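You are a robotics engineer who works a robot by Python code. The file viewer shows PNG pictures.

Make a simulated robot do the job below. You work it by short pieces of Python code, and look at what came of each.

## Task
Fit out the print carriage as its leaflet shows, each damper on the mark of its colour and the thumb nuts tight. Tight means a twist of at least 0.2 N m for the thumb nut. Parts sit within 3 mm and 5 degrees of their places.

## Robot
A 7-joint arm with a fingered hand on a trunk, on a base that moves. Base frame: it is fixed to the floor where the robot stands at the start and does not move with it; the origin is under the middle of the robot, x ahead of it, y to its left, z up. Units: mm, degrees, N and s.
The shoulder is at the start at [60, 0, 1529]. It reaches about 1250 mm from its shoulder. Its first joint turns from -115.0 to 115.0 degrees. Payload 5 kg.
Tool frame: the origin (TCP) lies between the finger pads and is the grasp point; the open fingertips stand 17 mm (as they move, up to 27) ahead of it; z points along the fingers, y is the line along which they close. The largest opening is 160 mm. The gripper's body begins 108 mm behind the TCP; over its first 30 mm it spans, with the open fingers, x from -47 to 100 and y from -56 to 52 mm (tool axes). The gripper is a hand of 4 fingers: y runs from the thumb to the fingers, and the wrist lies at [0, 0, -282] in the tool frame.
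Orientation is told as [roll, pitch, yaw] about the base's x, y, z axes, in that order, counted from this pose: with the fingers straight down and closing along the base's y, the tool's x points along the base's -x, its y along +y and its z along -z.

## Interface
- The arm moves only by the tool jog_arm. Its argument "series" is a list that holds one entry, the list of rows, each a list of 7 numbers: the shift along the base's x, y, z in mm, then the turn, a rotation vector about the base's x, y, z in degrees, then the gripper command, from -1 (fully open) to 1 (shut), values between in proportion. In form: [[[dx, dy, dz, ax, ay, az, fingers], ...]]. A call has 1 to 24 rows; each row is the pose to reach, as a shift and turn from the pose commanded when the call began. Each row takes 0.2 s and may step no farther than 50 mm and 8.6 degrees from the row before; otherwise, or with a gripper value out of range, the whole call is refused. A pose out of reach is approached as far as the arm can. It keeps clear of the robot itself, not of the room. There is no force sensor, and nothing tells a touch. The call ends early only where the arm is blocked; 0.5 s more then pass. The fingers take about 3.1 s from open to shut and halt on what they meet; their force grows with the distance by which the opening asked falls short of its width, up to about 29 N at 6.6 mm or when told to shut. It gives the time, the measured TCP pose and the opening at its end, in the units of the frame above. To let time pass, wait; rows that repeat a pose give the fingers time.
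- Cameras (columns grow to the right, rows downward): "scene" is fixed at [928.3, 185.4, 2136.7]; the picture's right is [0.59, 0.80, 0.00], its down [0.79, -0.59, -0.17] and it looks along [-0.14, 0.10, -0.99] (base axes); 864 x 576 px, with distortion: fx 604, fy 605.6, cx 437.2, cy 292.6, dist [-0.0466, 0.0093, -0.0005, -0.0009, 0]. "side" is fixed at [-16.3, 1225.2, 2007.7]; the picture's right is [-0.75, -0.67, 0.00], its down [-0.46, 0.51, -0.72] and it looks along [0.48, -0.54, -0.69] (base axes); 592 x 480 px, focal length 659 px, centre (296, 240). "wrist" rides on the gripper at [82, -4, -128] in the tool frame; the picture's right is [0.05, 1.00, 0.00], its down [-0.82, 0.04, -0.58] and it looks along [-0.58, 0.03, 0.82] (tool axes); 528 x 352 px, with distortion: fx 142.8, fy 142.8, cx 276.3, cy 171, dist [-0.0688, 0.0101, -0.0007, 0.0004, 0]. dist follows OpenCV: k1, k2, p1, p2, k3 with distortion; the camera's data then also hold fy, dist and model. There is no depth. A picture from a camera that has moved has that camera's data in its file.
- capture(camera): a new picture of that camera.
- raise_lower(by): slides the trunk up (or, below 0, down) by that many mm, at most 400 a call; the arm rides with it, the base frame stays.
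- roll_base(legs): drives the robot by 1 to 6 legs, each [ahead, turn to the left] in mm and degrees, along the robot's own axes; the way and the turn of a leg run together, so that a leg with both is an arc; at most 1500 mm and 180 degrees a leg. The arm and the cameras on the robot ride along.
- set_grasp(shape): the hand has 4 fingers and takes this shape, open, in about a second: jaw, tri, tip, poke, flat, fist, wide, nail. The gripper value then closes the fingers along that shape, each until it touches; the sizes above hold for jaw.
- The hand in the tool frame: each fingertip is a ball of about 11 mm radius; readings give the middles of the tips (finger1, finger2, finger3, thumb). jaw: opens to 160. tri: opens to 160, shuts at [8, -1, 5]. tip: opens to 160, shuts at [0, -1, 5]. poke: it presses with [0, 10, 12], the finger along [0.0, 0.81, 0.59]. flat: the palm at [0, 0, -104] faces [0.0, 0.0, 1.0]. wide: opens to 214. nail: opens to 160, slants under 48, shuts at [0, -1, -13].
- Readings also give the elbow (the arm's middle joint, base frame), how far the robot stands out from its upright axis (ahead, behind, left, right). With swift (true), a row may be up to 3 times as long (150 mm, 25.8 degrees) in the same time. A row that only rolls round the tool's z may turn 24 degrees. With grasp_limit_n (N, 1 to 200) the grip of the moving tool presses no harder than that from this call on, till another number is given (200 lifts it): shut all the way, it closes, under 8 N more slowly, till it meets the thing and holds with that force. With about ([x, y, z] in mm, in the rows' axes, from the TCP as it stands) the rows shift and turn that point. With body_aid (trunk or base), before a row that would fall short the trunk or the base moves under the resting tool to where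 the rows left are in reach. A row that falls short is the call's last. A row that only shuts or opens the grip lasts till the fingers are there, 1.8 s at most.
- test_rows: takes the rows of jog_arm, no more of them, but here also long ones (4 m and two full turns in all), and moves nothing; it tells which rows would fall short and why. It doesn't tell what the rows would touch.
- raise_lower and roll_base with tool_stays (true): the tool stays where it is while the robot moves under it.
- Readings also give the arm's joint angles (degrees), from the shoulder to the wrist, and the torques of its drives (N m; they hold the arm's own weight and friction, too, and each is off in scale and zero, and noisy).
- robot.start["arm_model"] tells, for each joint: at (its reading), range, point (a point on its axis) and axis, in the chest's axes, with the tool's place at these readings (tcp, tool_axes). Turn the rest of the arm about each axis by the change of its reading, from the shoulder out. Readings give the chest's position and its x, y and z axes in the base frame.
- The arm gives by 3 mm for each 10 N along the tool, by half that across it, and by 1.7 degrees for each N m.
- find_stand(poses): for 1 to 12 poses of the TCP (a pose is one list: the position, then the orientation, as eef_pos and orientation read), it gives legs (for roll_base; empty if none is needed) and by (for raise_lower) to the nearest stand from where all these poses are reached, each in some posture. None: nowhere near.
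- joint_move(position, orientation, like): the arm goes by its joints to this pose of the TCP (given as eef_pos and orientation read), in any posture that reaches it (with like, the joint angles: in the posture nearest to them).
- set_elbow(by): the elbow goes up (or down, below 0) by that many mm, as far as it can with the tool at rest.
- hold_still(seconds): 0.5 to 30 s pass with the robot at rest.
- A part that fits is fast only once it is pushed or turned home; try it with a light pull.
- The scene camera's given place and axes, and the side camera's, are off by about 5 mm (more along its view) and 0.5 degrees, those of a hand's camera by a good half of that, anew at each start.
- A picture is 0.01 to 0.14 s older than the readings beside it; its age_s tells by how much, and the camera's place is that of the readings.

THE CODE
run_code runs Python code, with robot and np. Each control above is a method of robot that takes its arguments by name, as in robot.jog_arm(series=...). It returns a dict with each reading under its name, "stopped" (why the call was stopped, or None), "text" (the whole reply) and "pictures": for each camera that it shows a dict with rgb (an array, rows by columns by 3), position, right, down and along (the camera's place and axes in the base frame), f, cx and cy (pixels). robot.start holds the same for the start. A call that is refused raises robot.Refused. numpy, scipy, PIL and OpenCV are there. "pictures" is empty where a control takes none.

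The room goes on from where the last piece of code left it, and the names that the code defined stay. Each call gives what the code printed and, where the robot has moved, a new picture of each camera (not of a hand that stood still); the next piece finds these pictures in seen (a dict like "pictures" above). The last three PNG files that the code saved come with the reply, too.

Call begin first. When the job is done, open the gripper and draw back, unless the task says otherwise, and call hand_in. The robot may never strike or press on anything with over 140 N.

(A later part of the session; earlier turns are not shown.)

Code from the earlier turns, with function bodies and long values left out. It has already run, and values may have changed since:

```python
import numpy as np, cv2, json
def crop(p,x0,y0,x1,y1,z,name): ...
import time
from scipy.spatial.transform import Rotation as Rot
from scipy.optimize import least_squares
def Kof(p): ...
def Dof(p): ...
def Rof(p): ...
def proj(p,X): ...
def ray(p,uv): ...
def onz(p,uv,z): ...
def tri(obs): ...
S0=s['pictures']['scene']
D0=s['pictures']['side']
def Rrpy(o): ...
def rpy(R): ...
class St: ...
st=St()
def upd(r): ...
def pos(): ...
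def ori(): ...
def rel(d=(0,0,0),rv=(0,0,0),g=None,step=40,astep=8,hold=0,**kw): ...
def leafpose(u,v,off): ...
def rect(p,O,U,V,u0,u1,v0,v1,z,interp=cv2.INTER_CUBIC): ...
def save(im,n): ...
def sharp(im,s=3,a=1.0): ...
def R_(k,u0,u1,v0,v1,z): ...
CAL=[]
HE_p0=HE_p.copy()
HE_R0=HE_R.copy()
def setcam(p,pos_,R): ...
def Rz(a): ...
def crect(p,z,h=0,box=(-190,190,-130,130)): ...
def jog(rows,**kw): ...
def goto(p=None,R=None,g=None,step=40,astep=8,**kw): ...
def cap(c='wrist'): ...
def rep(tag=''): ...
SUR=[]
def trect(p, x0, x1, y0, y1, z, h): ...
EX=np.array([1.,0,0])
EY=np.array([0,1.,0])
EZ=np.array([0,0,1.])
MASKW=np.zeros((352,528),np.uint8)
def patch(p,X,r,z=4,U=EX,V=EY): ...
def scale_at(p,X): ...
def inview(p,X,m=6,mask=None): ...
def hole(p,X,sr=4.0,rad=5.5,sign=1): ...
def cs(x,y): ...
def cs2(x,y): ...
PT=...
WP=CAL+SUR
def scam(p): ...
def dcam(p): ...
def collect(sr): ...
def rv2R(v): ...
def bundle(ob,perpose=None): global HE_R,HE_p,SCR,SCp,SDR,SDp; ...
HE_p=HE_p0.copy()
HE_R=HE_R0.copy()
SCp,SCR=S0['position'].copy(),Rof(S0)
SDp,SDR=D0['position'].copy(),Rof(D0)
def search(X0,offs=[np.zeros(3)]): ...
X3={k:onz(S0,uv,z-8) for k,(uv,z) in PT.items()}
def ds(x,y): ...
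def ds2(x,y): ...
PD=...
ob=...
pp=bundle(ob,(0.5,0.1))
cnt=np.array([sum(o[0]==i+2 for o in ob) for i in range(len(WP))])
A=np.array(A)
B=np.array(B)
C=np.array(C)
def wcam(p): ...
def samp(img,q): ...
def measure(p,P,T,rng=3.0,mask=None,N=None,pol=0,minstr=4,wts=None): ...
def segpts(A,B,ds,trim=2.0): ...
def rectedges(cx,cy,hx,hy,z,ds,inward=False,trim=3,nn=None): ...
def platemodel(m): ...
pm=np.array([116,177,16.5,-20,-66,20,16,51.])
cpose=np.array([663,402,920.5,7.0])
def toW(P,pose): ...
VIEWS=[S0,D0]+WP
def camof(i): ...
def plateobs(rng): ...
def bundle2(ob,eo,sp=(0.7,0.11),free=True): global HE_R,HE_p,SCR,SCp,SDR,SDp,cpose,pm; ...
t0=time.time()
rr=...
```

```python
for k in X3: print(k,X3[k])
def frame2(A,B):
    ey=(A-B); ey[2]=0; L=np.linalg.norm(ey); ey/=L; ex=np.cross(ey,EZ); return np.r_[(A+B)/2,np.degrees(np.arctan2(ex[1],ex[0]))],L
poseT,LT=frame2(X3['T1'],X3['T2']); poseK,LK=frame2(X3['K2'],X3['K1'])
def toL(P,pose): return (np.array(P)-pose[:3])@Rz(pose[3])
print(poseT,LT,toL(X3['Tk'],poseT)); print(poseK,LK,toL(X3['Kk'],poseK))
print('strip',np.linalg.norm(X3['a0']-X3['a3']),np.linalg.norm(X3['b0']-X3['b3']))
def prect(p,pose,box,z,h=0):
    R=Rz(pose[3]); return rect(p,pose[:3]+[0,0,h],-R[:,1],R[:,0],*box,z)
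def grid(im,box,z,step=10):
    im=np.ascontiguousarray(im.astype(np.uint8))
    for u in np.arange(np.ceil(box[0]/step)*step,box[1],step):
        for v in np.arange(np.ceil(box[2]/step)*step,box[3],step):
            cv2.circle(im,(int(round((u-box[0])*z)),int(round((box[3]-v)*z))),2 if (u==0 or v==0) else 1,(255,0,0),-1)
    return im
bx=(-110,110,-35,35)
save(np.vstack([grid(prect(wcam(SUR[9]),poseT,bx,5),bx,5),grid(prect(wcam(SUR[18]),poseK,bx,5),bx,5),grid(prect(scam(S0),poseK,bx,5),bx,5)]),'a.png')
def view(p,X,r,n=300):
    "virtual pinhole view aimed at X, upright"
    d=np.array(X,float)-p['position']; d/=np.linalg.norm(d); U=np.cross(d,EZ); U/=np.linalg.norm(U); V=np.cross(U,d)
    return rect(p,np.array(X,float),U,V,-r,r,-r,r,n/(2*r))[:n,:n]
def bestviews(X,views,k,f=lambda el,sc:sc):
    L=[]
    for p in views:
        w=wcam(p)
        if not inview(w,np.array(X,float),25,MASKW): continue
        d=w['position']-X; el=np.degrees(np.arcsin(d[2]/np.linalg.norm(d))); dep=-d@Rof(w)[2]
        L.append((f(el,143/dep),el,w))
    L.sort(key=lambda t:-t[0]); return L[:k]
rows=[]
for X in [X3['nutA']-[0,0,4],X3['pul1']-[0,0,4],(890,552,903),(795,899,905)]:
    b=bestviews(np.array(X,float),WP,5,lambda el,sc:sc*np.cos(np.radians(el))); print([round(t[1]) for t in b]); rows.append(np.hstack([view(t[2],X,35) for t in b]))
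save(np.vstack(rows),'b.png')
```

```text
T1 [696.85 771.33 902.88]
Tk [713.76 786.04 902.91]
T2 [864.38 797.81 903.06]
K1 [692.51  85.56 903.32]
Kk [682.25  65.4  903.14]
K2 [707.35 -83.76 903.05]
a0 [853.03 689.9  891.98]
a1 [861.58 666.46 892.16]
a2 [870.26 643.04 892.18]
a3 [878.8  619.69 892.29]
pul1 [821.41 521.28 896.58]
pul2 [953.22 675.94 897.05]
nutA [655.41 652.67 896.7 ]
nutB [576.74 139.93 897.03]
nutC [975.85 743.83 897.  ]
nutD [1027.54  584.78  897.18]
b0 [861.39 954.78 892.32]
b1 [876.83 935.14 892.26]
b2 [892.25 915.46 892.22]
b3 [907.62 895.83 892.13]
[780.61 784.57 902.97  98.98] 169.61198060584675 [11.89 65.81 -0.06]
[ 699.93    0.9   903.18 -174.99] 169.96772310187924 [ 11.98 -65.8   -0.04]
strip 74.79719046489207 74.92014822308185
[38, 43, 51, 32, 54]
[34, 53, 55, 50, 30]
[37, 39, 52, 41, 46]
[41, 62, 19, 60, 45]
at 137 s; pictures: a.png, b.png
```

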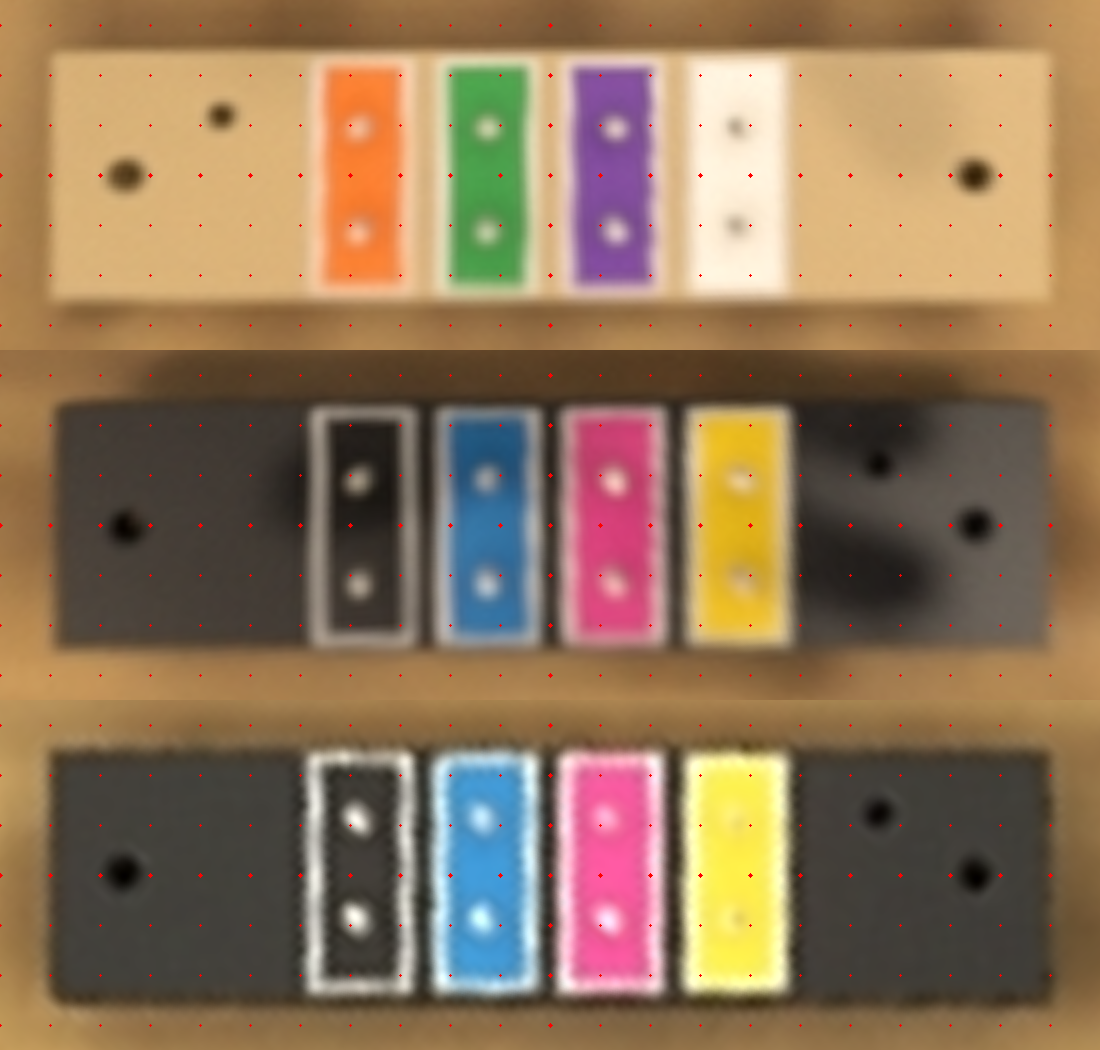

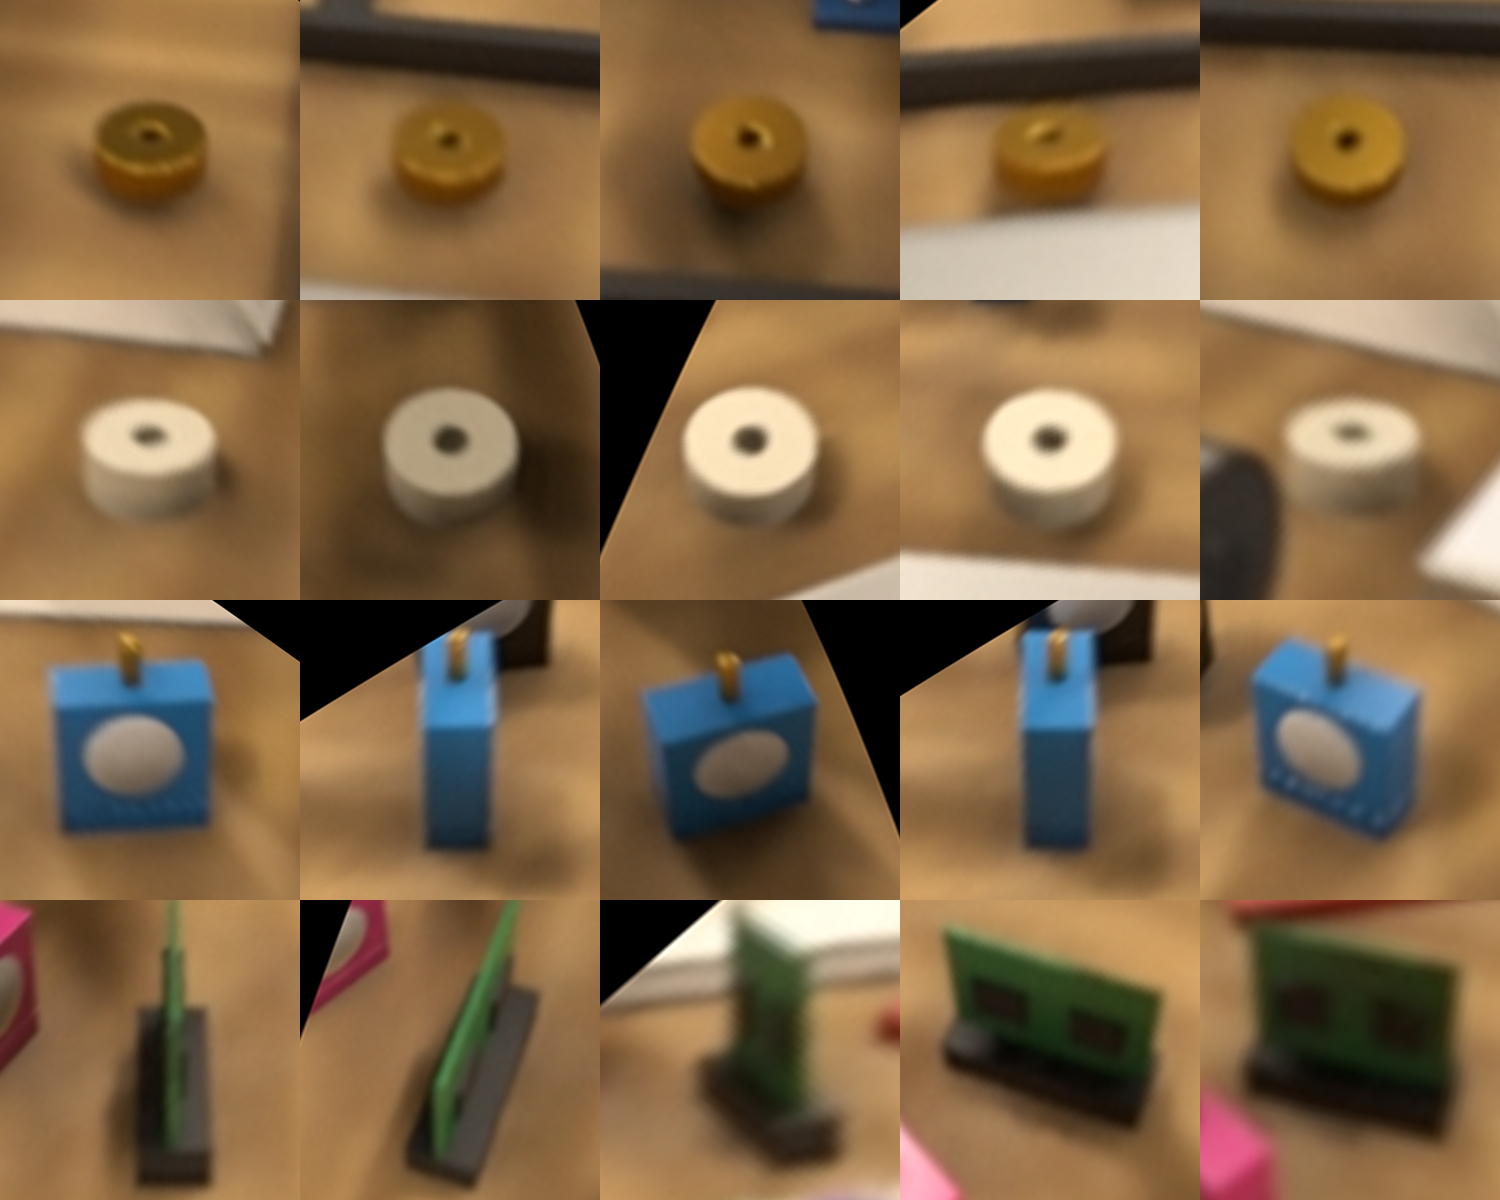

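```python
def blob(p,X,fn,rad=5.0,sr=3.0):
    X=np.array(X,float); d=X-p['position']; d/=np.linalg.norm(d); U=np.cross(d,EZ+1e-3*EX); U/=np.linalg.norm(U); V=np.cross(U,d)
    im,uu,vv,q=patch(p,X,int(rad+sr+3),4,U,V); g=fn(im); c=np.zeros(2)
    for it in range(10):
        dd=np.hypot(uu-c[0],vv-c[1]); ring=(dd>rad)&(dd<rad+1.2); ins=dd<rad
        A=np.c_[np.ones(ring.sum()),uu[ring],vv[ring]]; k=np.linalg.lstsq(A,g[ring],rcond=None)[0]
        w=(g-(k[0]+k[1]*uu+k[2]*vv))*ins; pk=w.max(); w=np.clip(w-0.3*pk,0,None)
        if w.sum()<=0: return None,0
        c=np.array([(w*uu).sum(),(w*vv).sum()])/w.sum()
        if np.hypot(*c)>sr: return None,0
    return proj(p,X+c[0]*U+c[1]*V)[0],pk
brass=lambda im:(im[...,0]-im[...,2])/(im[...,0]+im[...,2]+10)*100
def rtri(obs,X0):
    o=least_squares(lambda X:np.concatenate([proj(p,X)[0]-uv for p,uv in obs])/0.15,X0,loss='cauchy'); return o.x,np.median(np.abs(o.fun))*.15
PIN={}
for k,(x,y) in {'bL1':(92,71),'bL2':(92,39),'bR1':(92,-39),'bR2':(92,-71),'s1':(-92,-127),'s2':(-92,-143)}.items():
    X=toW(np.array([x,y,3.]),cpose)
    for it in range(2):
        obs=[]
        for p in WP:
            w=wcam(p)
            if inview(w,X,8,MASKW) and np.linalg.norm(w['position']-X)<330:
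                uv,pk=blob(w,X,brass)
                if uv is not None and pk>4: obs.append((w,uv))
        X,e=rtri(obs,X)
    PIN[k]=toL(X,cpose); print(k,PIN[k],len(obs),round(e,2))
STUD={'TL':(pm[2],pm[3]+85),'TR':(pm[2],pm[3]-85),'KL':(pm[4],pm[5]+85),'KR':(pm[4],pm[5]-85),'PL':(90,150),'PR':(90,-150)}
def overlay(p,X,r,n,pts,col=(255,0,0)):
    X=np.array(X,float); im=np.ascontiguousarray(np.clip(sharp(view(p,X,r,n),n/(2*r)*1.0,0.8),0,255).astype(np.uint8))
    d=X-p['position']; D=np.linalg.norm(d); d/=D; U=np.cross(d,EZ); U/=np.linalg.norm(U); V=np.cross(U,d)
    for P in np.atleast_2d(pts):
        e=P-p['position']; e=e*D/(e@d); cv2.circle(im,(int(round((e@U+r)*n/(2*r))),int(round((r-e@V)*n/(2*r)))),1,col,-1)
    return im
rows=[]
for k,(x,y) in STUD.items():
    X=toW(np.array([x,y,12.]),cpose); b=bestviews(X,WP,6,lambda el,sc:sc*np.cos(np.radians(el))**.7)
    rows.append(np.hstack([overlay(w,X,22,220,[X+[0,0,h] for h in(-12,-2,8,18)]) for w in [t[2] for t in b]+[dcam(D0)]]))
save(np.vstack(rows),'a.png')
```

```text
bL1 [92.63 71.28  4.33] 13 0.08
bL2 [92.6  39.44  4.41] 15 0.07
bR1 [ 92.66 -38.62   4.02] 13 0.03
bR2 [ 92.68 -70.63   4.06] 14 0.08
s1 [ -90.22 -126.61    4.58] 9 0.11
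s2 [ -90.15 -142.39    5.07] 9 0.08
at 137 s; pictures: a.png
```

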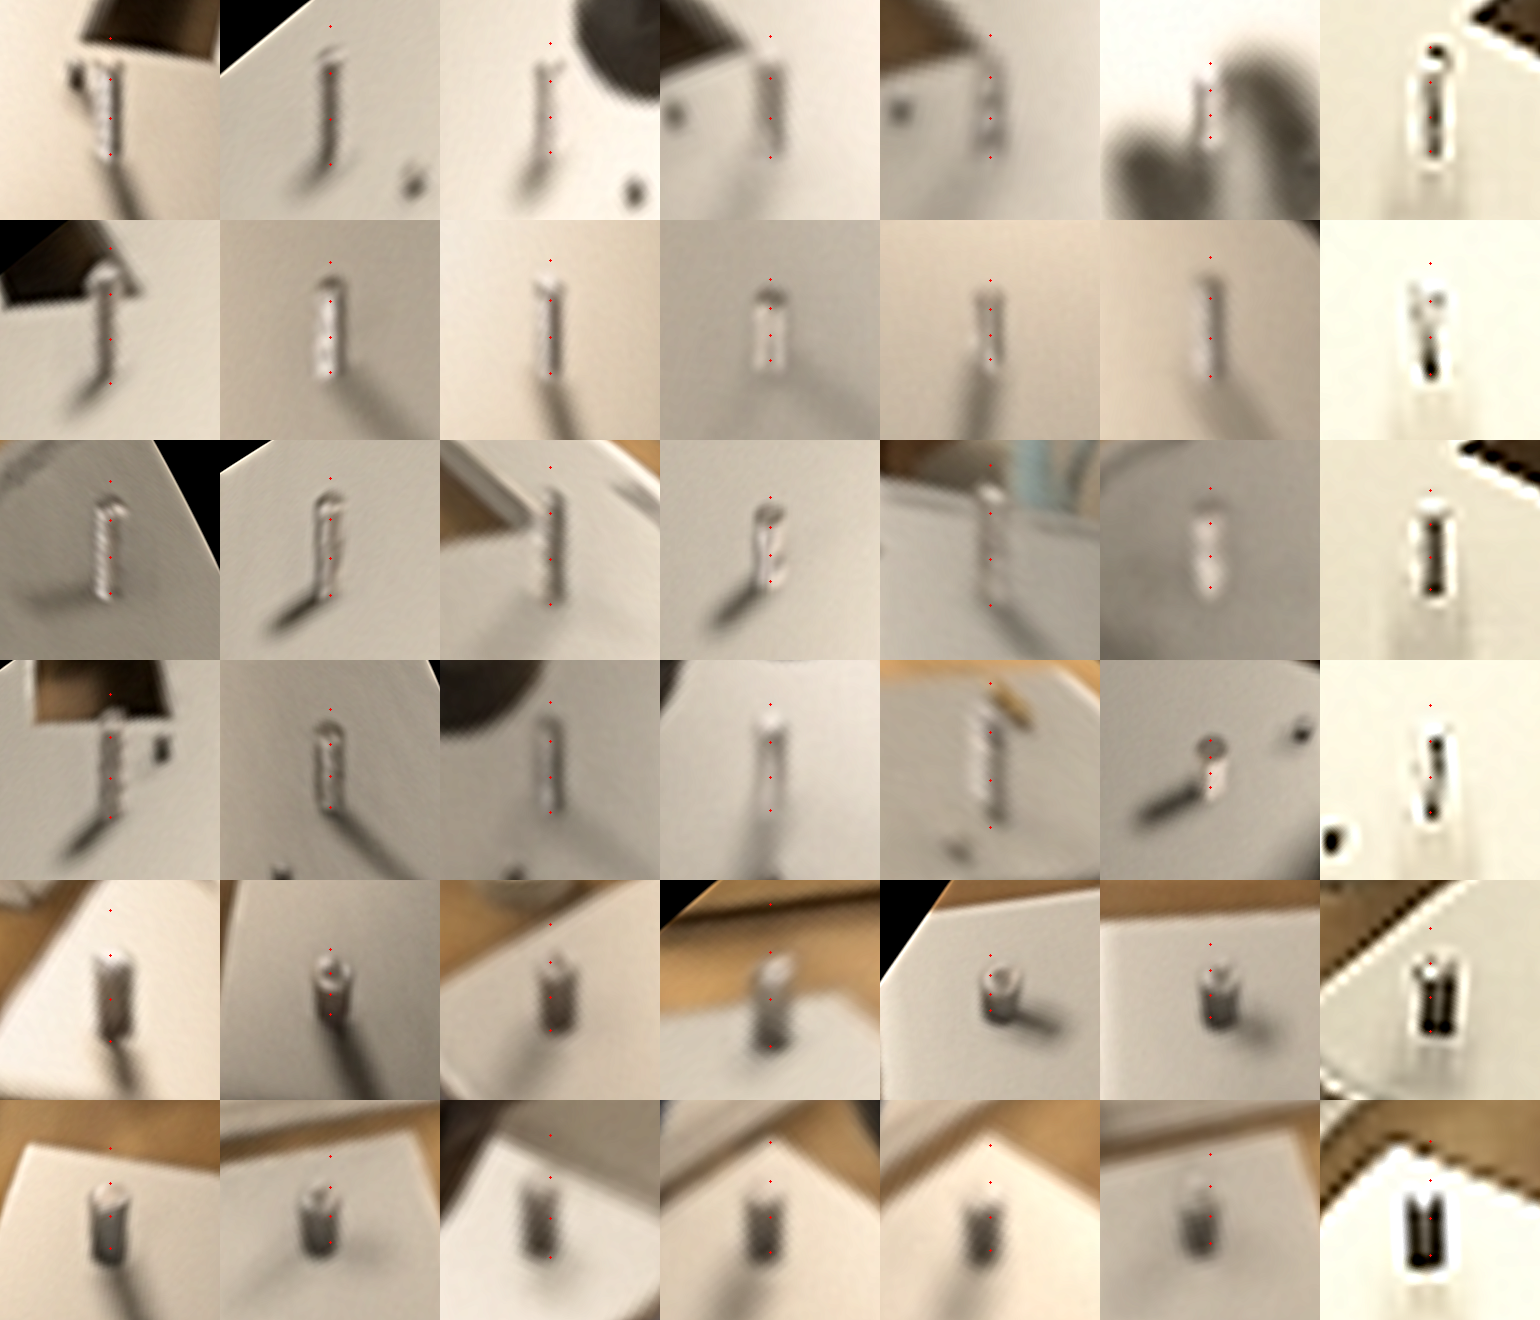

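```python
def boxedges(c,h,n=None,trim=2.5):
    """edges of a box: P,T,N1,N2 (the two face normals); n samples per axis"""
    c=np.array(c,float);h=np.array(h,float);I=np.eye(3);P=[];T=[];N1=[];N2=[]
    for a in range(3):
        b,d=(a+1)%3,(a+2)%3; m=n[a]
        if m==0: continue
        f=np.linspace(-1,1,m) if m>1 else np.zeros(1)
        for sb in(-1,1):
            for sd in(-1,1):
                P.append(c+f[:,None]*I[a]*max(h[a]-trim,0)+sb*h[b]*I[b]+sd*h[d]*I[d]);T.append(np.tile(I[a],(m,1)));N1.append(np.tile(sb*I[b],(m,1)));N2.append(np.tile(sd*I[d],(m,1)))
    return [np.vstack(z) for z in(P,T,N1,N2)]
def circle(c,r,axis,n=24,decal=True):
    ax=np.array(axis,float); U=np.cross(ax,[0,0,1.] if abs(ax[2])<.9 else [1.,0,0]);U/=np.linalg.norm(U);V=np.cross(ax,U)
    a=np.arange(n)*2*np.pi/n; rad=np.cos(a)[:,None]*U+np.sin(a)[:,None]*V; A=np.tile(ax,(n,1))
    return [np.array(c,float)+r*rad,np.cross(ax,rad),A,A if decal else rad]
def cat(*L): return [np.vstack(z) for z in zip(*L)]
def Tpose(x): return np.array(x[:3]),Rz(x[3])@rv2R([x[4],x[5],0])
def occluded(camL,P,boxes):
    o=np.zeros(len(P),bool); d=camL-P; d/=np.linalg.norm(d,axis=1,keepdims=True)
    for c,h in boxes:
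        c=np.array(c,float);h=np.array(h,float)-0.3
        with np.errstate(divide='ignore',invalid='ignore'): t1=(c-h-P)/d;t2=(c+h-P)/d
        tn=np.minimum(t1,t2).max(1);tf=np.maximum(t1,t2).min(1); o|=(tf>tn)&(tn>0)
    return o
def edgeobs(p,mask,model,x,rng,minstr=4,graze=0.2):
    E=model(x[6:]); P,T,N1,N2=E[:4]; t,R=Tpose(x); cl=(p['position']-t)@R; v=cl-P; v/=np.linalg.norm(v,axis=1,keepdims=True)
    a=(v*N1).sum(1);b=(v*N2).sum(1); vis=(np.maximum(a,b)>graze)&~((a>0)&(b>0)&(np.minimum(a,b)<graze))
    if len(E)>4: vis&=~occluded(cl,P,E[4])
    q,n,ok,pk,d=measure(p,P@R.T+t,T@R.T,rng,mask,minstr=minstr); ok&=vis
    return np.where(ok)[0],q[ok],n[ok],np.clip(pk[ok]/15,0.3,1)
def fit(views,model,x0,sig,rngs=(4,2.5,1.5,1.5),verbose=False,minstr=4):
    """views: list of (cam,mask); x=(x,y,z,yaw,rx,ry,dims...); sig: prior sd (0 fixes)"""
    x=np.array(x0,float); x0=x.copy(); sig=np.array(sig,float); fr=sig>0
    for rng in rngs:
        O=[edgeobs(p,m,model,x,rng,minstr) for p,m in views]; sc=max(0.3,rng/4)
        def f(y,raw=False):
            z=x.copy(); z[fr]=y; t,R=Tpose(z); Pw=model(z[6:])[0]@R.T+t
            r=[((proj(p,Pw[o[0]])-o[1])*o[2]).sum(1) if len(o[0]) else np.zeros(0) for (p,m),o in zip(views,O)]
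            if raw: return r
            r=np.concatenate(r)/sc; w=np.concatenate([o[3] for o in O]); r=w*np.sign(r)*np.sqrt(np.log1p(r*r))*0.6
            return np.r_[r,(y-x0[fr])/sig[fr]]
        o=least_squares(f,x[fr],max_nfev=25); x[fr]=o.x
    rr=f(o.x,True); st.fitinfo=[(len(r),round(float(np.median(np.abs(r))),2) if len(r) else 0) for r in rr]
    st.fitsd=np.zeros(len(x)); st.fitsd[fr]=np.sqrt(np.diag(np.linalg.inv(o.jac.T@o.jac)))
    if verbose: print(x,st.fitinfo)
    return x
def show(p,model,x,r,n=260,ctr=None):
    E=model(x[6:]); P,T,N1,N2=E[:4]; t,R=Tpose(x); cl=(p['position']-t)@R; v=cl-P
    vis=np.maximum((v*N1).sum(1),(v*N2).sum(1))>0
    if len(E)>4: vis&=~occluded(cl,P,E[4])
    return overlay(p,P.mean(0)@R.T+t if ctr is None else ctr,r,n,P[vis]@R.T+t)
# damper: origin at bottom centre, x across the width
def mdamper(d):
    w,t,h,zm,rm=d if len(d) else DD
    return cat(boxedges((0,0,h/2),(w/2,t/2,h/2),(8,4,8)),circle((0,t/2+.3,zm),rm,(0,1,0)),circle((0,-t/2-.3,zm),rm,(0,-1,0)))
def vw(X,k=6,pool=None,f=lambda el,sc:sc): return [(t[2],MASKW) for t in bestviews(np.array(X,float),WP if pool is None else pool,k,f)]
FIX=[(scam(S0),None),(dcam(D0),None)]
def yawof(a,b,z): 
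    A=onz(scam(S0),a,z);B=onz(scam(S0),b,z); return np.degrees(np.arctan2(*(B-A)[1::-1]))
DAM={}; rows=[]
for k,uv,a,b in [('blue',cs(517,933),cs(497,905),cs(552,945)),('black',cs(609,1014),cs(605,983),cs(580,1040)),('pink',cs(866,322),cs(830,322),cs(890,307)),('orange',cs2(531,326),cs2(497,338),cs2(553,295)),('purple',cs2(617,456),cs2(602,425),cs2(659,470))]:
    X=onz(scam(S0),uv,926); X[2]=884; V=vw(X+[0,0,18])
    x=fit(V+FIX,mdamper,[*X,yawof(a,b,920),0,0,36,16,36,20,11.5],[5,5,5,10,0,0,3,3,3,3,3],verbose=True); DAM[k]=x
    rows.append(np.hstack([show(p,mdamper,x,32,220) for p,m in (V[:5]+FIX)]))
save(np.vstack(rows[:3]),'a.png')
mhead=lambda d:boxedges((0,0,-d[0]/2),(25,100,d[0]/2),(6,24,0))
rows=[]
for po in(poseT,poseK):
    V=vw(po[:3],4,f=lambda el,sc:sc*np.cos(np.radians(el))**2); x=np.r_[po,0,0,10]
    rows.append(np.hstack([show(p,mhead,x,70,390) for p,m in V[:3]+FIX[1:]]))
save(np.vstack(rows),'b.png')
```

```text
[894.67 551.68 883.58  15.96   0.     0.    35.5   15.56  37.51  23.1   11.1 ] [(60, 0.35), (72, 0.19), (39, 0.26), (44, 0.29), (80, 0.18), (60, 0.18), (58, 0.15), (82, 0.15)]
[954.29 561.37 884.01 -64.01   0.     0.    34.54  15.11  37.15  22.49  11.35] [(76, 0.21), (28, 0.41), (44, 0.19), (79, 0.19), (77, 0.27), (28, 0.17), (23, 0.17), (80, 0.16)]
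[748.79 914.47 883.7   69.18   0.     0.    35.36  15.46  37.14  22.6   11.22] [(71, 0.16), (16, 0.21), (28, 0.17), (27, 0.24), (35, 0.43), (82, 0.24), (78, 0.25), (60, 0.12)]
[707.25 169.72 888.18  91.34   0.     0.    35.79  15.67  32.94  20.22  13.22] [(71, 0.26), (25, 0.15), (72, 0.29), (78, 0.39), (77, 0.38), (28, 0.71), (16, 0.2), (80, 0.2)]
[786.29 166.4  883.9   16.48   0.     0.    35.29  15.03  37.46  22.99  11.2 ] [(72, 0.18), (29, 0.26), (60, 0.23), (38, 0.11), (77, 0.26), (76, 0.34), (12, 0.17), (78, 0.14)]
at 137 s; pictures: a.png, b.png
```

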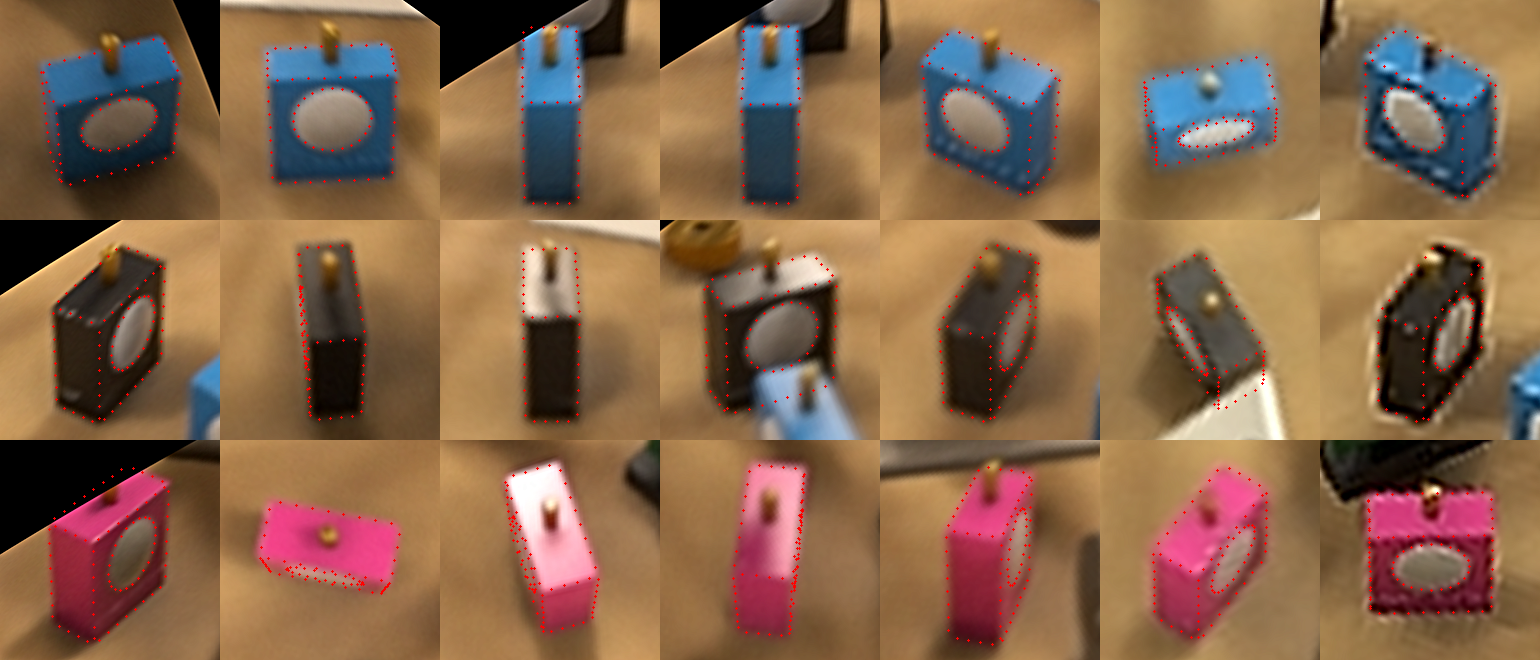

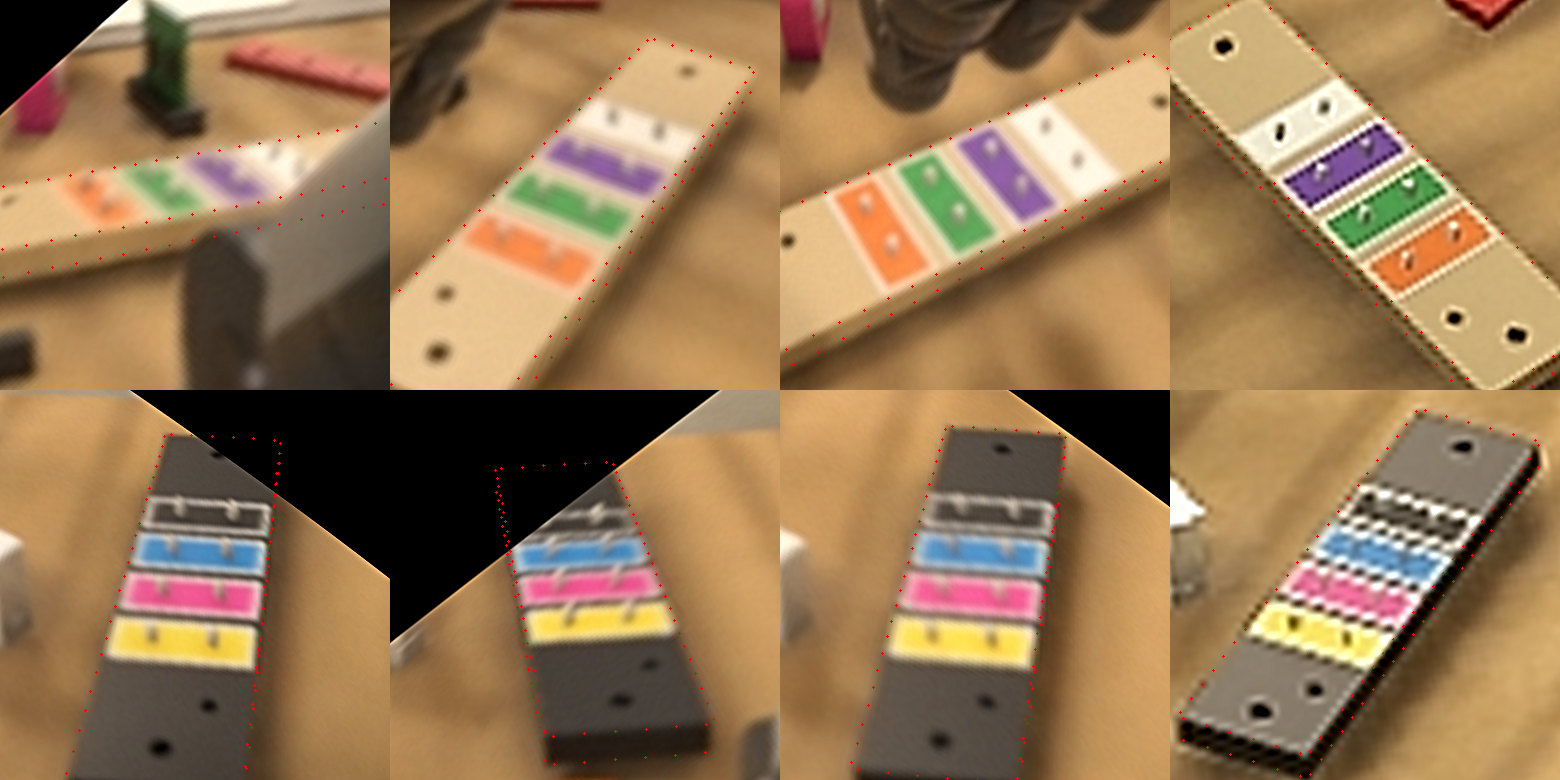

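```python
ZT=883.3; DD=np.array([35.6,15.6,37.6,23.3,11.2])
rvd=lambda R:Rot.from_matrix(R).as_rotvec(degrees=True)
def capsmask(p,caps,shape=None):
    H,W=p['rgb'].shape[:2]; m=np.zeros((H,W),np.uint8)
    sph=np.array([[np.cos(a)*np.cos(b),np.sin(a)*np.cos(b),np.sin(b)] for a in np.arange(0,6.28,.52) for b in(-1.2,-.6,0,.6,1.2)])
    for A,B,r in caps:
        for f0,f1 in((0,.34),(.33,.67),(.66,1)):
            P=np.vstack([A+(B-A)*f0+r*sph,A+(B-A)*f1+r*sph]); c=(P-p['position'])@Rof(p).T; P=P[(c[:,2]>5)&(np.hypot(c[:,0],c[:,1])<2.6*c[:,2])]
            if len(P)>2: cv2.fillConvexPoly(m,cv2.convexHull(np.round(proj(p,P)).astype(np.int32)),1)
    return m
def handcaps(p):
    tp=p.get('vp',p['cp']); R=p.get('vR',p['cR']); F=np.array(p['r']['fingertips']); caps=[]
    for i,t in enumerate(F):
        sg=-1 if i==3 else 1; base=np.array([t[0],sg*45,-100.])
        d=t-base; L=np.linalg.norm(d); out=np.array([0,sg*d[2],-sg*d[1]])/L
        kn=base+d*0.55+out*np.sqrt(max(0,60**2-(L/2)**2))*0.9
        caps+=[(tp+R@t,tp+R@kn,13.),(tp+R@kn,tp+R@base,19.)]
    caps.append((tp+R@np.array([0,-20,-150.]),tp+R@np.array([0,20,-150.]),55.))
    return caps
def wmask(p):
    m=capsmask(wcam(p),handcaps(p)[:-1]); m[258:]=1; return m
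LM={}   # hole landmarks that still stand
for k in X3: LM[k]=X3[k].copy()
BIAS=0.44
def loc(p,extra=None,sp=(1.5,0.3),verbose=False,useplate=True,lm=None):
    p['vp']=p['cp'].copy(); p['vR']=p['cR'].copy(); y=np.zeros(6); lm=LM if lm is None else lm
    P,T,N=platemodel(pm); R=Rz(cpose[3]); Pw=toW(P,cpose); Tw=T@R.T; Nw=N@R.T
    mask=wmask(p)
    if extra is not None: mask=mask|capsmask(wcam(p),extra)
    gray=p['rgb'].astype(np.float32).min(2)
    for rng in(3.5,2,1.5):
        w=wcam(p); q,n,ok,pk,d=measure(w,Pw,Tw,rng,mask,Nw,pol=-1,minstr=8); v=w['position']-Pw
        ok&=((v*Nw).sum(1)<0)&(np.linalg.norm(v,axis=1)<420)&(samp(gray,(q-2.5*n)[None])[0]>95)&useplate
        hp=[];hq=[]
        for k,X in lm.items():
            if not inview(w,X,8,mask): continue
            if k[0] in 'BS':
                if np.linalg.norm(w['position']-X)>300: continue
                uv,pk_=blob(w,X,brass,sr=rng+1); good=uv is not None and pk_>4
            else:
                if scale_at(w,X)[1]<0.3: continue
                uv,pk_=hole(w,X,rng+1,4.6 if k[0] in 'ab' else 5.5); good=uv is not None and pk_>12
            if good: hp.append(X);hq.append(uv)
        def f(y,raw=False):
            cR=rv2R(y[3:])@p['cR']; c=setcam(p,p['cp']+y[:3]+cR@HE_p,HE_R@cR.T)
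            a=((proj(c,Pw[ok])-q[ok])*n[ok]).sum(1)+BIAS if ok.any() else np.zeros(0); b=(proj(c,hp)-np.array(hq)).ravel() if hp else np.zeros(0)
            if raw: return a,b
            k=max(1,rng-1); r=np.r_[a/0.2,b/0.1]/k; r=np.sign(r)*np.sqrt(2*np.log1p(r*r/2))*k; r[:len(a)]*=0.6
            return np.r_[r,y/np.array([sp[0]]*3+[sp[1]]*3)]
        o=least_squares(f,y); y=o.x; p['vp']=p['cp']+y[:3]; p['vR']=rv2R(y[3:])@p['cR']
    a,b=f(y,True); sd=np.sqrt(np.diag(np.linalg.inv(o.jac.T@o.jac))); p['locsd']=sd
    if verbose: print('loc',y,'sd',sd[:3],'edges',len(a),np.round(np.median(np.abs(a)),2) if len(a) else 0,'pts',len(hp),np.round(np.median(np.abs(b)),2) if len(b) else 0,'| read',p['tcp']-p['cp'])
    return y
for k,v in PIN.items(): LM[('B' if k[0]=='b' else 'S')+k]=toW(v,cpose)
TILT=[]
goto((650,330,1040),7)
for (x,y,z,o) in [(690,400,1010,[0,-35,7]),(620,400,1010,[0,25,7]),(640,440,1050,[0,0,-83]),(640,380,1010,[0,-35,-83]),(640,460,1010,[0,25,-83]),(640,440,1050,[25,0,-83]),(640,440,1050,[-25,0,-83])]:
    goto((x,y,z),o); p=cap(); loc(p,verbose=True,sp=(2.5,0.3)); TILT.append(p)
goto((640,440,1050),-83); rep()
```

```text
loc [ 2.39  0.47  0.89  0.19 -0.02  0.07] sd [0.18 0.17 0.09] edges 94 0.12 pts 5 0.03 | read [1.2 0.4 1. ]
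loc [-0.36  0.92  0.74  0.3   0.07  0.06] sd [0.15 0.09 0.11] edges 119 0.09 pts 11 0.05 | read [1.2 1.3 0.6]
loc [ 0.72 -0.99  0.5  -0.15 -0.09 -0.42] sd [0.13 0.14 0.12] edges 210 0.11 pts 6 0.05 | read [0.2 0.  0.5]
loc [ 0.05 -2.55  1.57 -0.06 -0.21  0.15] sd [0.15 0.13 0.09] edges 138 0.16 pts 5 0.12 | read [-0.3 -0.2  1.1]
loc [-0.92  0.22  1.11 -0.45  0.08 -0.13] sd [0.1  0.13 0.14] edges 152 0.13 pts 12 0.07 | read [-1.2 -0.9 -0.1]
loc [ 0.95  0.34  0.99 -0.07  0.03  0.12] sd [0.22 0.18 0.17] edges 189 0.09 pts 5 0.08 | read [-2.   0.1  0. ]
loc [ 0.16 -0.5   1.56 -0.02  0.25 -0.06] sd [0.23 0.18 0.15] edges 161 0.12 pts 4 0.05 | read [1.1 0.3 0.7]
 t 156.3 cmd [ 640.  440. 1050.] [  0.   0. -83.] err [ 0.2  -0.1   0.3  -0.17 -0.22 -0.2 ] w 213.9 q [15.5, 56.4, 18.2, 130.5, 70.2, -16.2, -75.1]
at 156 s; pictures: scene, wrist, side
```

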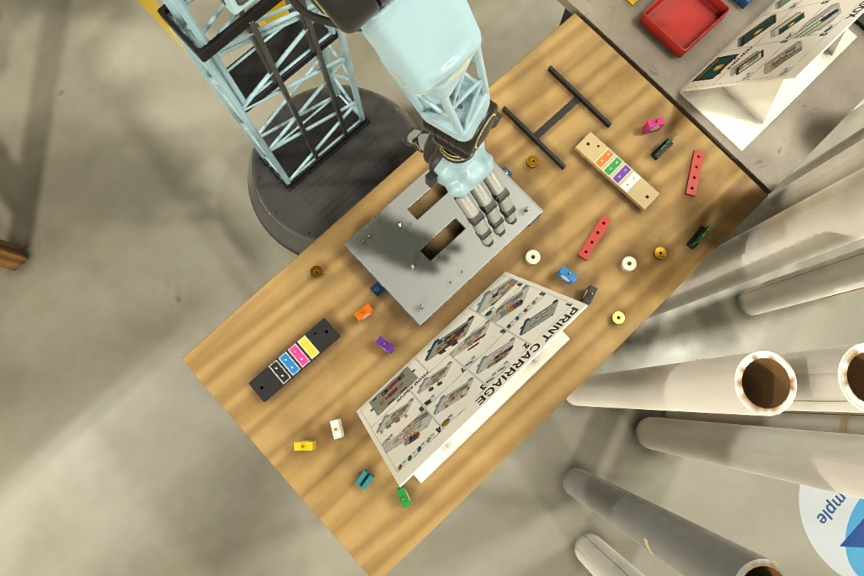

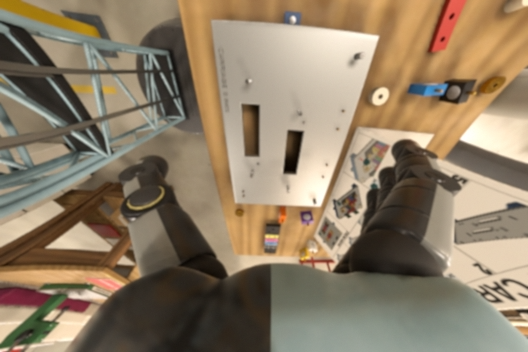

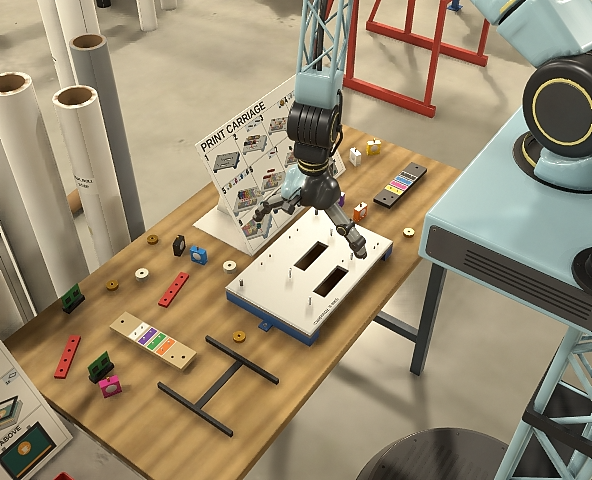

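```python
WP=CAL+SUR+TILT; VIEWS=[S0,D0]+WP
for p in WP:   # prior: mean of command and reading
    if 'cp0' not in p: p['cp0']=p['cp'].copy(); p['cp']=0.5*(p['cp0']+p['tcp'])
ob=collect(2.5); eo=plateobs(2); rr=bundle2(ob,eo,sp=(0.55,0.13))
print({k:np.round(X3[k],1).tolist() for k in('T1','K1','a0','nutA','pul1')})
```

```text
cams [ -5.94  -0.75 -11.13  -0.22   0.42   0.32   1.62   1.74  -2.37   0.33  -0.24  -0.16  -1.12   0.24   1.56   0.02   0.21   0.3 ] 
plate [114.38 174.45  16.66 -19.98 -65.32  20.14  15.68  50.5 ] [664.79 405.49 918.73   6.4 ] bias [0.28 0.23 0.59] pose sd [0.46 0.63 0.62 0.17 0.14 0.18]
{'T1': [696.8, 771.3, 899.7], 'K1': [692.5, 85.5, 900.2], 'a0': [853.1, 689.9, 888.8], 'nutA': [655.4, 652.7, 893.6], 'pul1': [821.4, 521.4, 893.4]}
at 156 s; pictures: none, as the robot has not moved
```

```python
BIAS=0.59; ZT=880.1
LM={k:X3[k].copy() for k in X3}
for k,v in PIN.items():
    X=toW(v,cpose)
    for it in range(2):
        obs=[]
        for p in WP:
            w=wcam(p)
            if inview(w,X,8,MASKW) and np.linalg.norm(w['position']-X)<330:
                uv,pk=blob(w,X,brass)
                if uv is not None and pk>4: obs.append((w,uv))
        X,e=rtri(obs,X)
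    PIN[k]=toL(X,cpose); LM[('B' if k[0]=='b' else 'S')+k]=X; print(k,PIN[k],e)
FIX=[(scam(S0),None),(dcam(D0),None)]
CYAW=cpose[3]; PY=CYAW-90
def C(x,y,z=0): return toW(np.array([x,y,z],float),cpose)
def gw(w): return float(np.clip(1-w/80,-1,1))
def grip(w,n=2,**kw): return jog([[0,0,0,0,0,0,gw(w)]]*n,**kw)
def shape(sname): upd(robot.set_grasp(shape=sname)); st.g=-1
shape('tip'); grip(30)
goto(C(10,135,45),PY); goto(C(10,135,22),PY,step=12)
for dz in range(22,11,-1):
    goto(C(10,135,dz)); p=cap(); y=loc(p); r=p['r']
    print(dz,'vis',y,'read',p['tcp']-p['cp'],'tq',r['joint torques'],r['fingertips'][1],r['fingertips'][3])
    if y[2]>2.6: break
goto(C(10,135,45),step=12); p=cap(); loc(p,verbose=True)
m=wmask(p); im=p['rgb'].copy(); cs_,_=cv2.findContours(m,cv2.RETR_LIST,cv2.CHAIN_APPROX_NONE); im=cv2.resize(im,None,fx=2,fy=2,interpolation=cv2.INTER_CUBIC); cv2.drawContours(im,[c*2 for c in cs_],-1,(255,0,0),1); save(im[150:560,150:950],'a.png')
```

```text
bL1 [92.64 71.28  4.41] 0.06129785275344801
bL2 [92.64 39.4   4.46] 0.08754511920663788
bR1 [ 92.65 -38.69   4.23] 0.07840098323561052
bR2 [ 92.66 -70.75   4.19] 0.10574972013861839
s1 [ -90.16 -126.51    5.21] 0.10941386394636511
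s2 [ -90.18 -142.46    5.2 ] 0.08957946862562949
22 vis [-1.29  1.12 -0.14 -0.13  0.26 -0.22] read [-0.69  0.54 -0.63] tq [-0.96, -39.87, 7.23, -0.05, 0.01, -0.62, 0.32] [-0.1, 25.1, 5.3] [-0.2, -28.4, 4.0]
21 vis [-1.27  1.13  0.87 -0.14  0.26 -0.22] read [-0.69  0.54  0.37] tq [-1.66, -40.25, 6.84, -0.22, 0.03, -0.56, 0.28] [-0.1, 25.1, 5.3] [-0.2, -28.4, 4.0]
20 vis [-1.22  1.3   0.55 -0.14  0.27 -0.22] read [0.01 0.94 0.47] tq [-1.6, -39.77, 6.71, 0.38, -0.05, -0.46, 0.29] [-0.1, 25.1, 5.3] [-0.2, -28.4, 4.0]
19 vis [-1.31  1.43  0.9  -0.18  0.22 -0.24] read [-0.19  0.94  1.07] tq [-1.86, -39.78, 6.75, 0.04, -0.09, -0.47, 0.38] [-0.1, 25.1, 5.3] [-0.2, -28.4, 4.0]
18 vis [-1.25  1.38  1.71 -0.14  0.32 -0.27] read [-0.89  1.34  1.57] tq [-1.53, -37.83, 5.64, -1.56, -0.11, -0.72, 0.3] [-0.1, 25.1, 5.3] [-0.2, -28.4, 4.0]
17 vis [-1.17  1.38  2.72 -0.12  0.37 -0.26] read [-0.79  1.34  2.57] tq [-0.49, -35.47, 5.19, -1.44, -0.22, -0.65, 0.31] [-0.1, 25.1, 5.3] [-0.2, -28.4, 4.0]
loc [ 0.27 -0.07 -0.84 -0.12  0.08 -0.13] sd [0.11 0.21 0.18] edges 55 0.14 pts 7 0.03 | read [1.61 0.54 0.27]
at 167 s; pictures: scene, wrist, side, a.png
```

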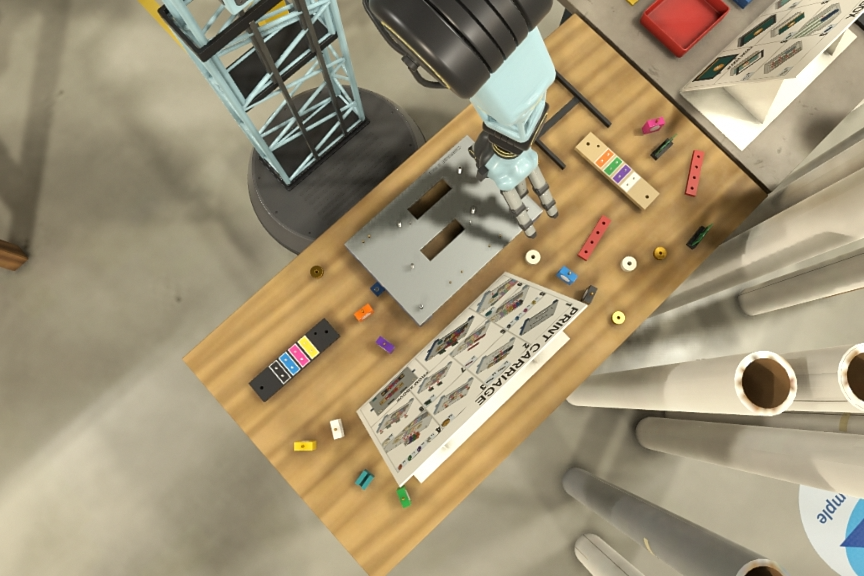

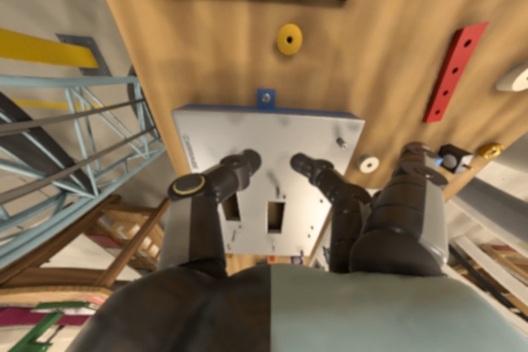

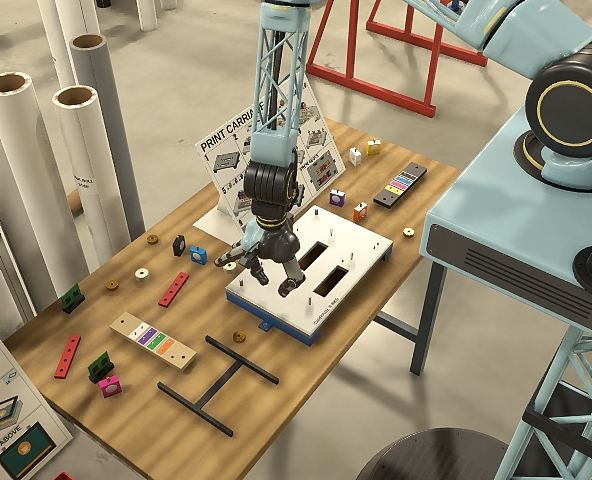

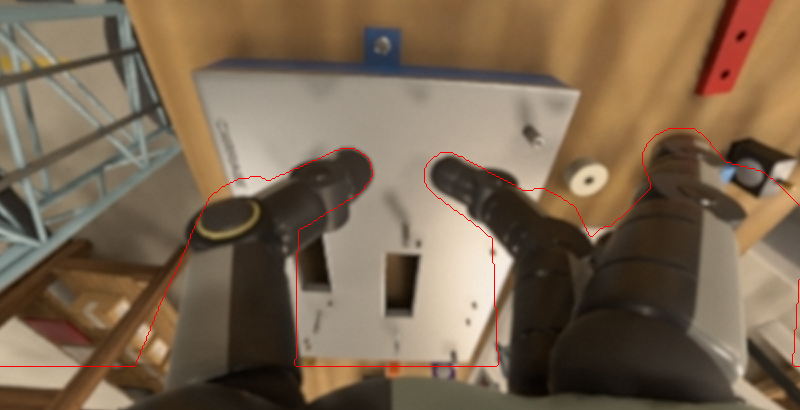

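```python
def toolcam(p): return setcam(p,HE_p,HE_R)
tc=toolcam(p); F=np.array(p['r']['fingertips']); print(F,HE_p)
def ballpts(cam,c,r):
    d=c-cam['position']; d/=np.linalg.norm(d); U=np.cross(d,EY);U/=np.linalg.norm(U);V=np.cross(d,U); a=np.arange(0,6.28,.2)
    return c+r*(np.cos(a)[:,None]*U+np.sin(a)[:,None]*V)
def tview(cam,X,r,n,pts):
    d=X-cam['position']; D=np.linalg.norm(d); d/=D; U=EY-d*(EY@d);U/=np.linalg.norm(U);V=np.cross(U,d)
    im=np.ascontiguousarray(rect(cam,X,U,V,-r,r,-r*.6,r*.6,n/(2*r)))
    for P in pts:
        e=P-cam['position']; e=e*D/(e@d); cv2.circle(im,(int(round((e@U+r)*n/(2*r))),int(round((r*.6-e@V)*n/(2*r)))),1,(255,0,0),-1)
    return im
im=tview(tc,np.array([0,0,0.]),70,1000,np.vstack([ballpts(tc,F[1],11),ballpts(tc,F[3],11)]))
save(255*(im/255.)**0.6,'a.png')
q=cap('side'); w=dcam(q); Fw=p['vp']+F@p['vR'].T
save(255*(overlay(w,p['vp'],80,800,np.vstack([ballpts(w,Fw[1],11),ballpts(w,Fw[3],11)]))/255.)**0.7,'b.png')
```

```text
[[ 29.9 125.1 -15. ]
 [ -0.1  25.1   5.3]
 [-29.8 125.  -15.4]
 [ -0.2 -28.4   4. ]] [  80.54   -3.74 -125.9 ]
at 167 s; pictures: a.png, b.png
```

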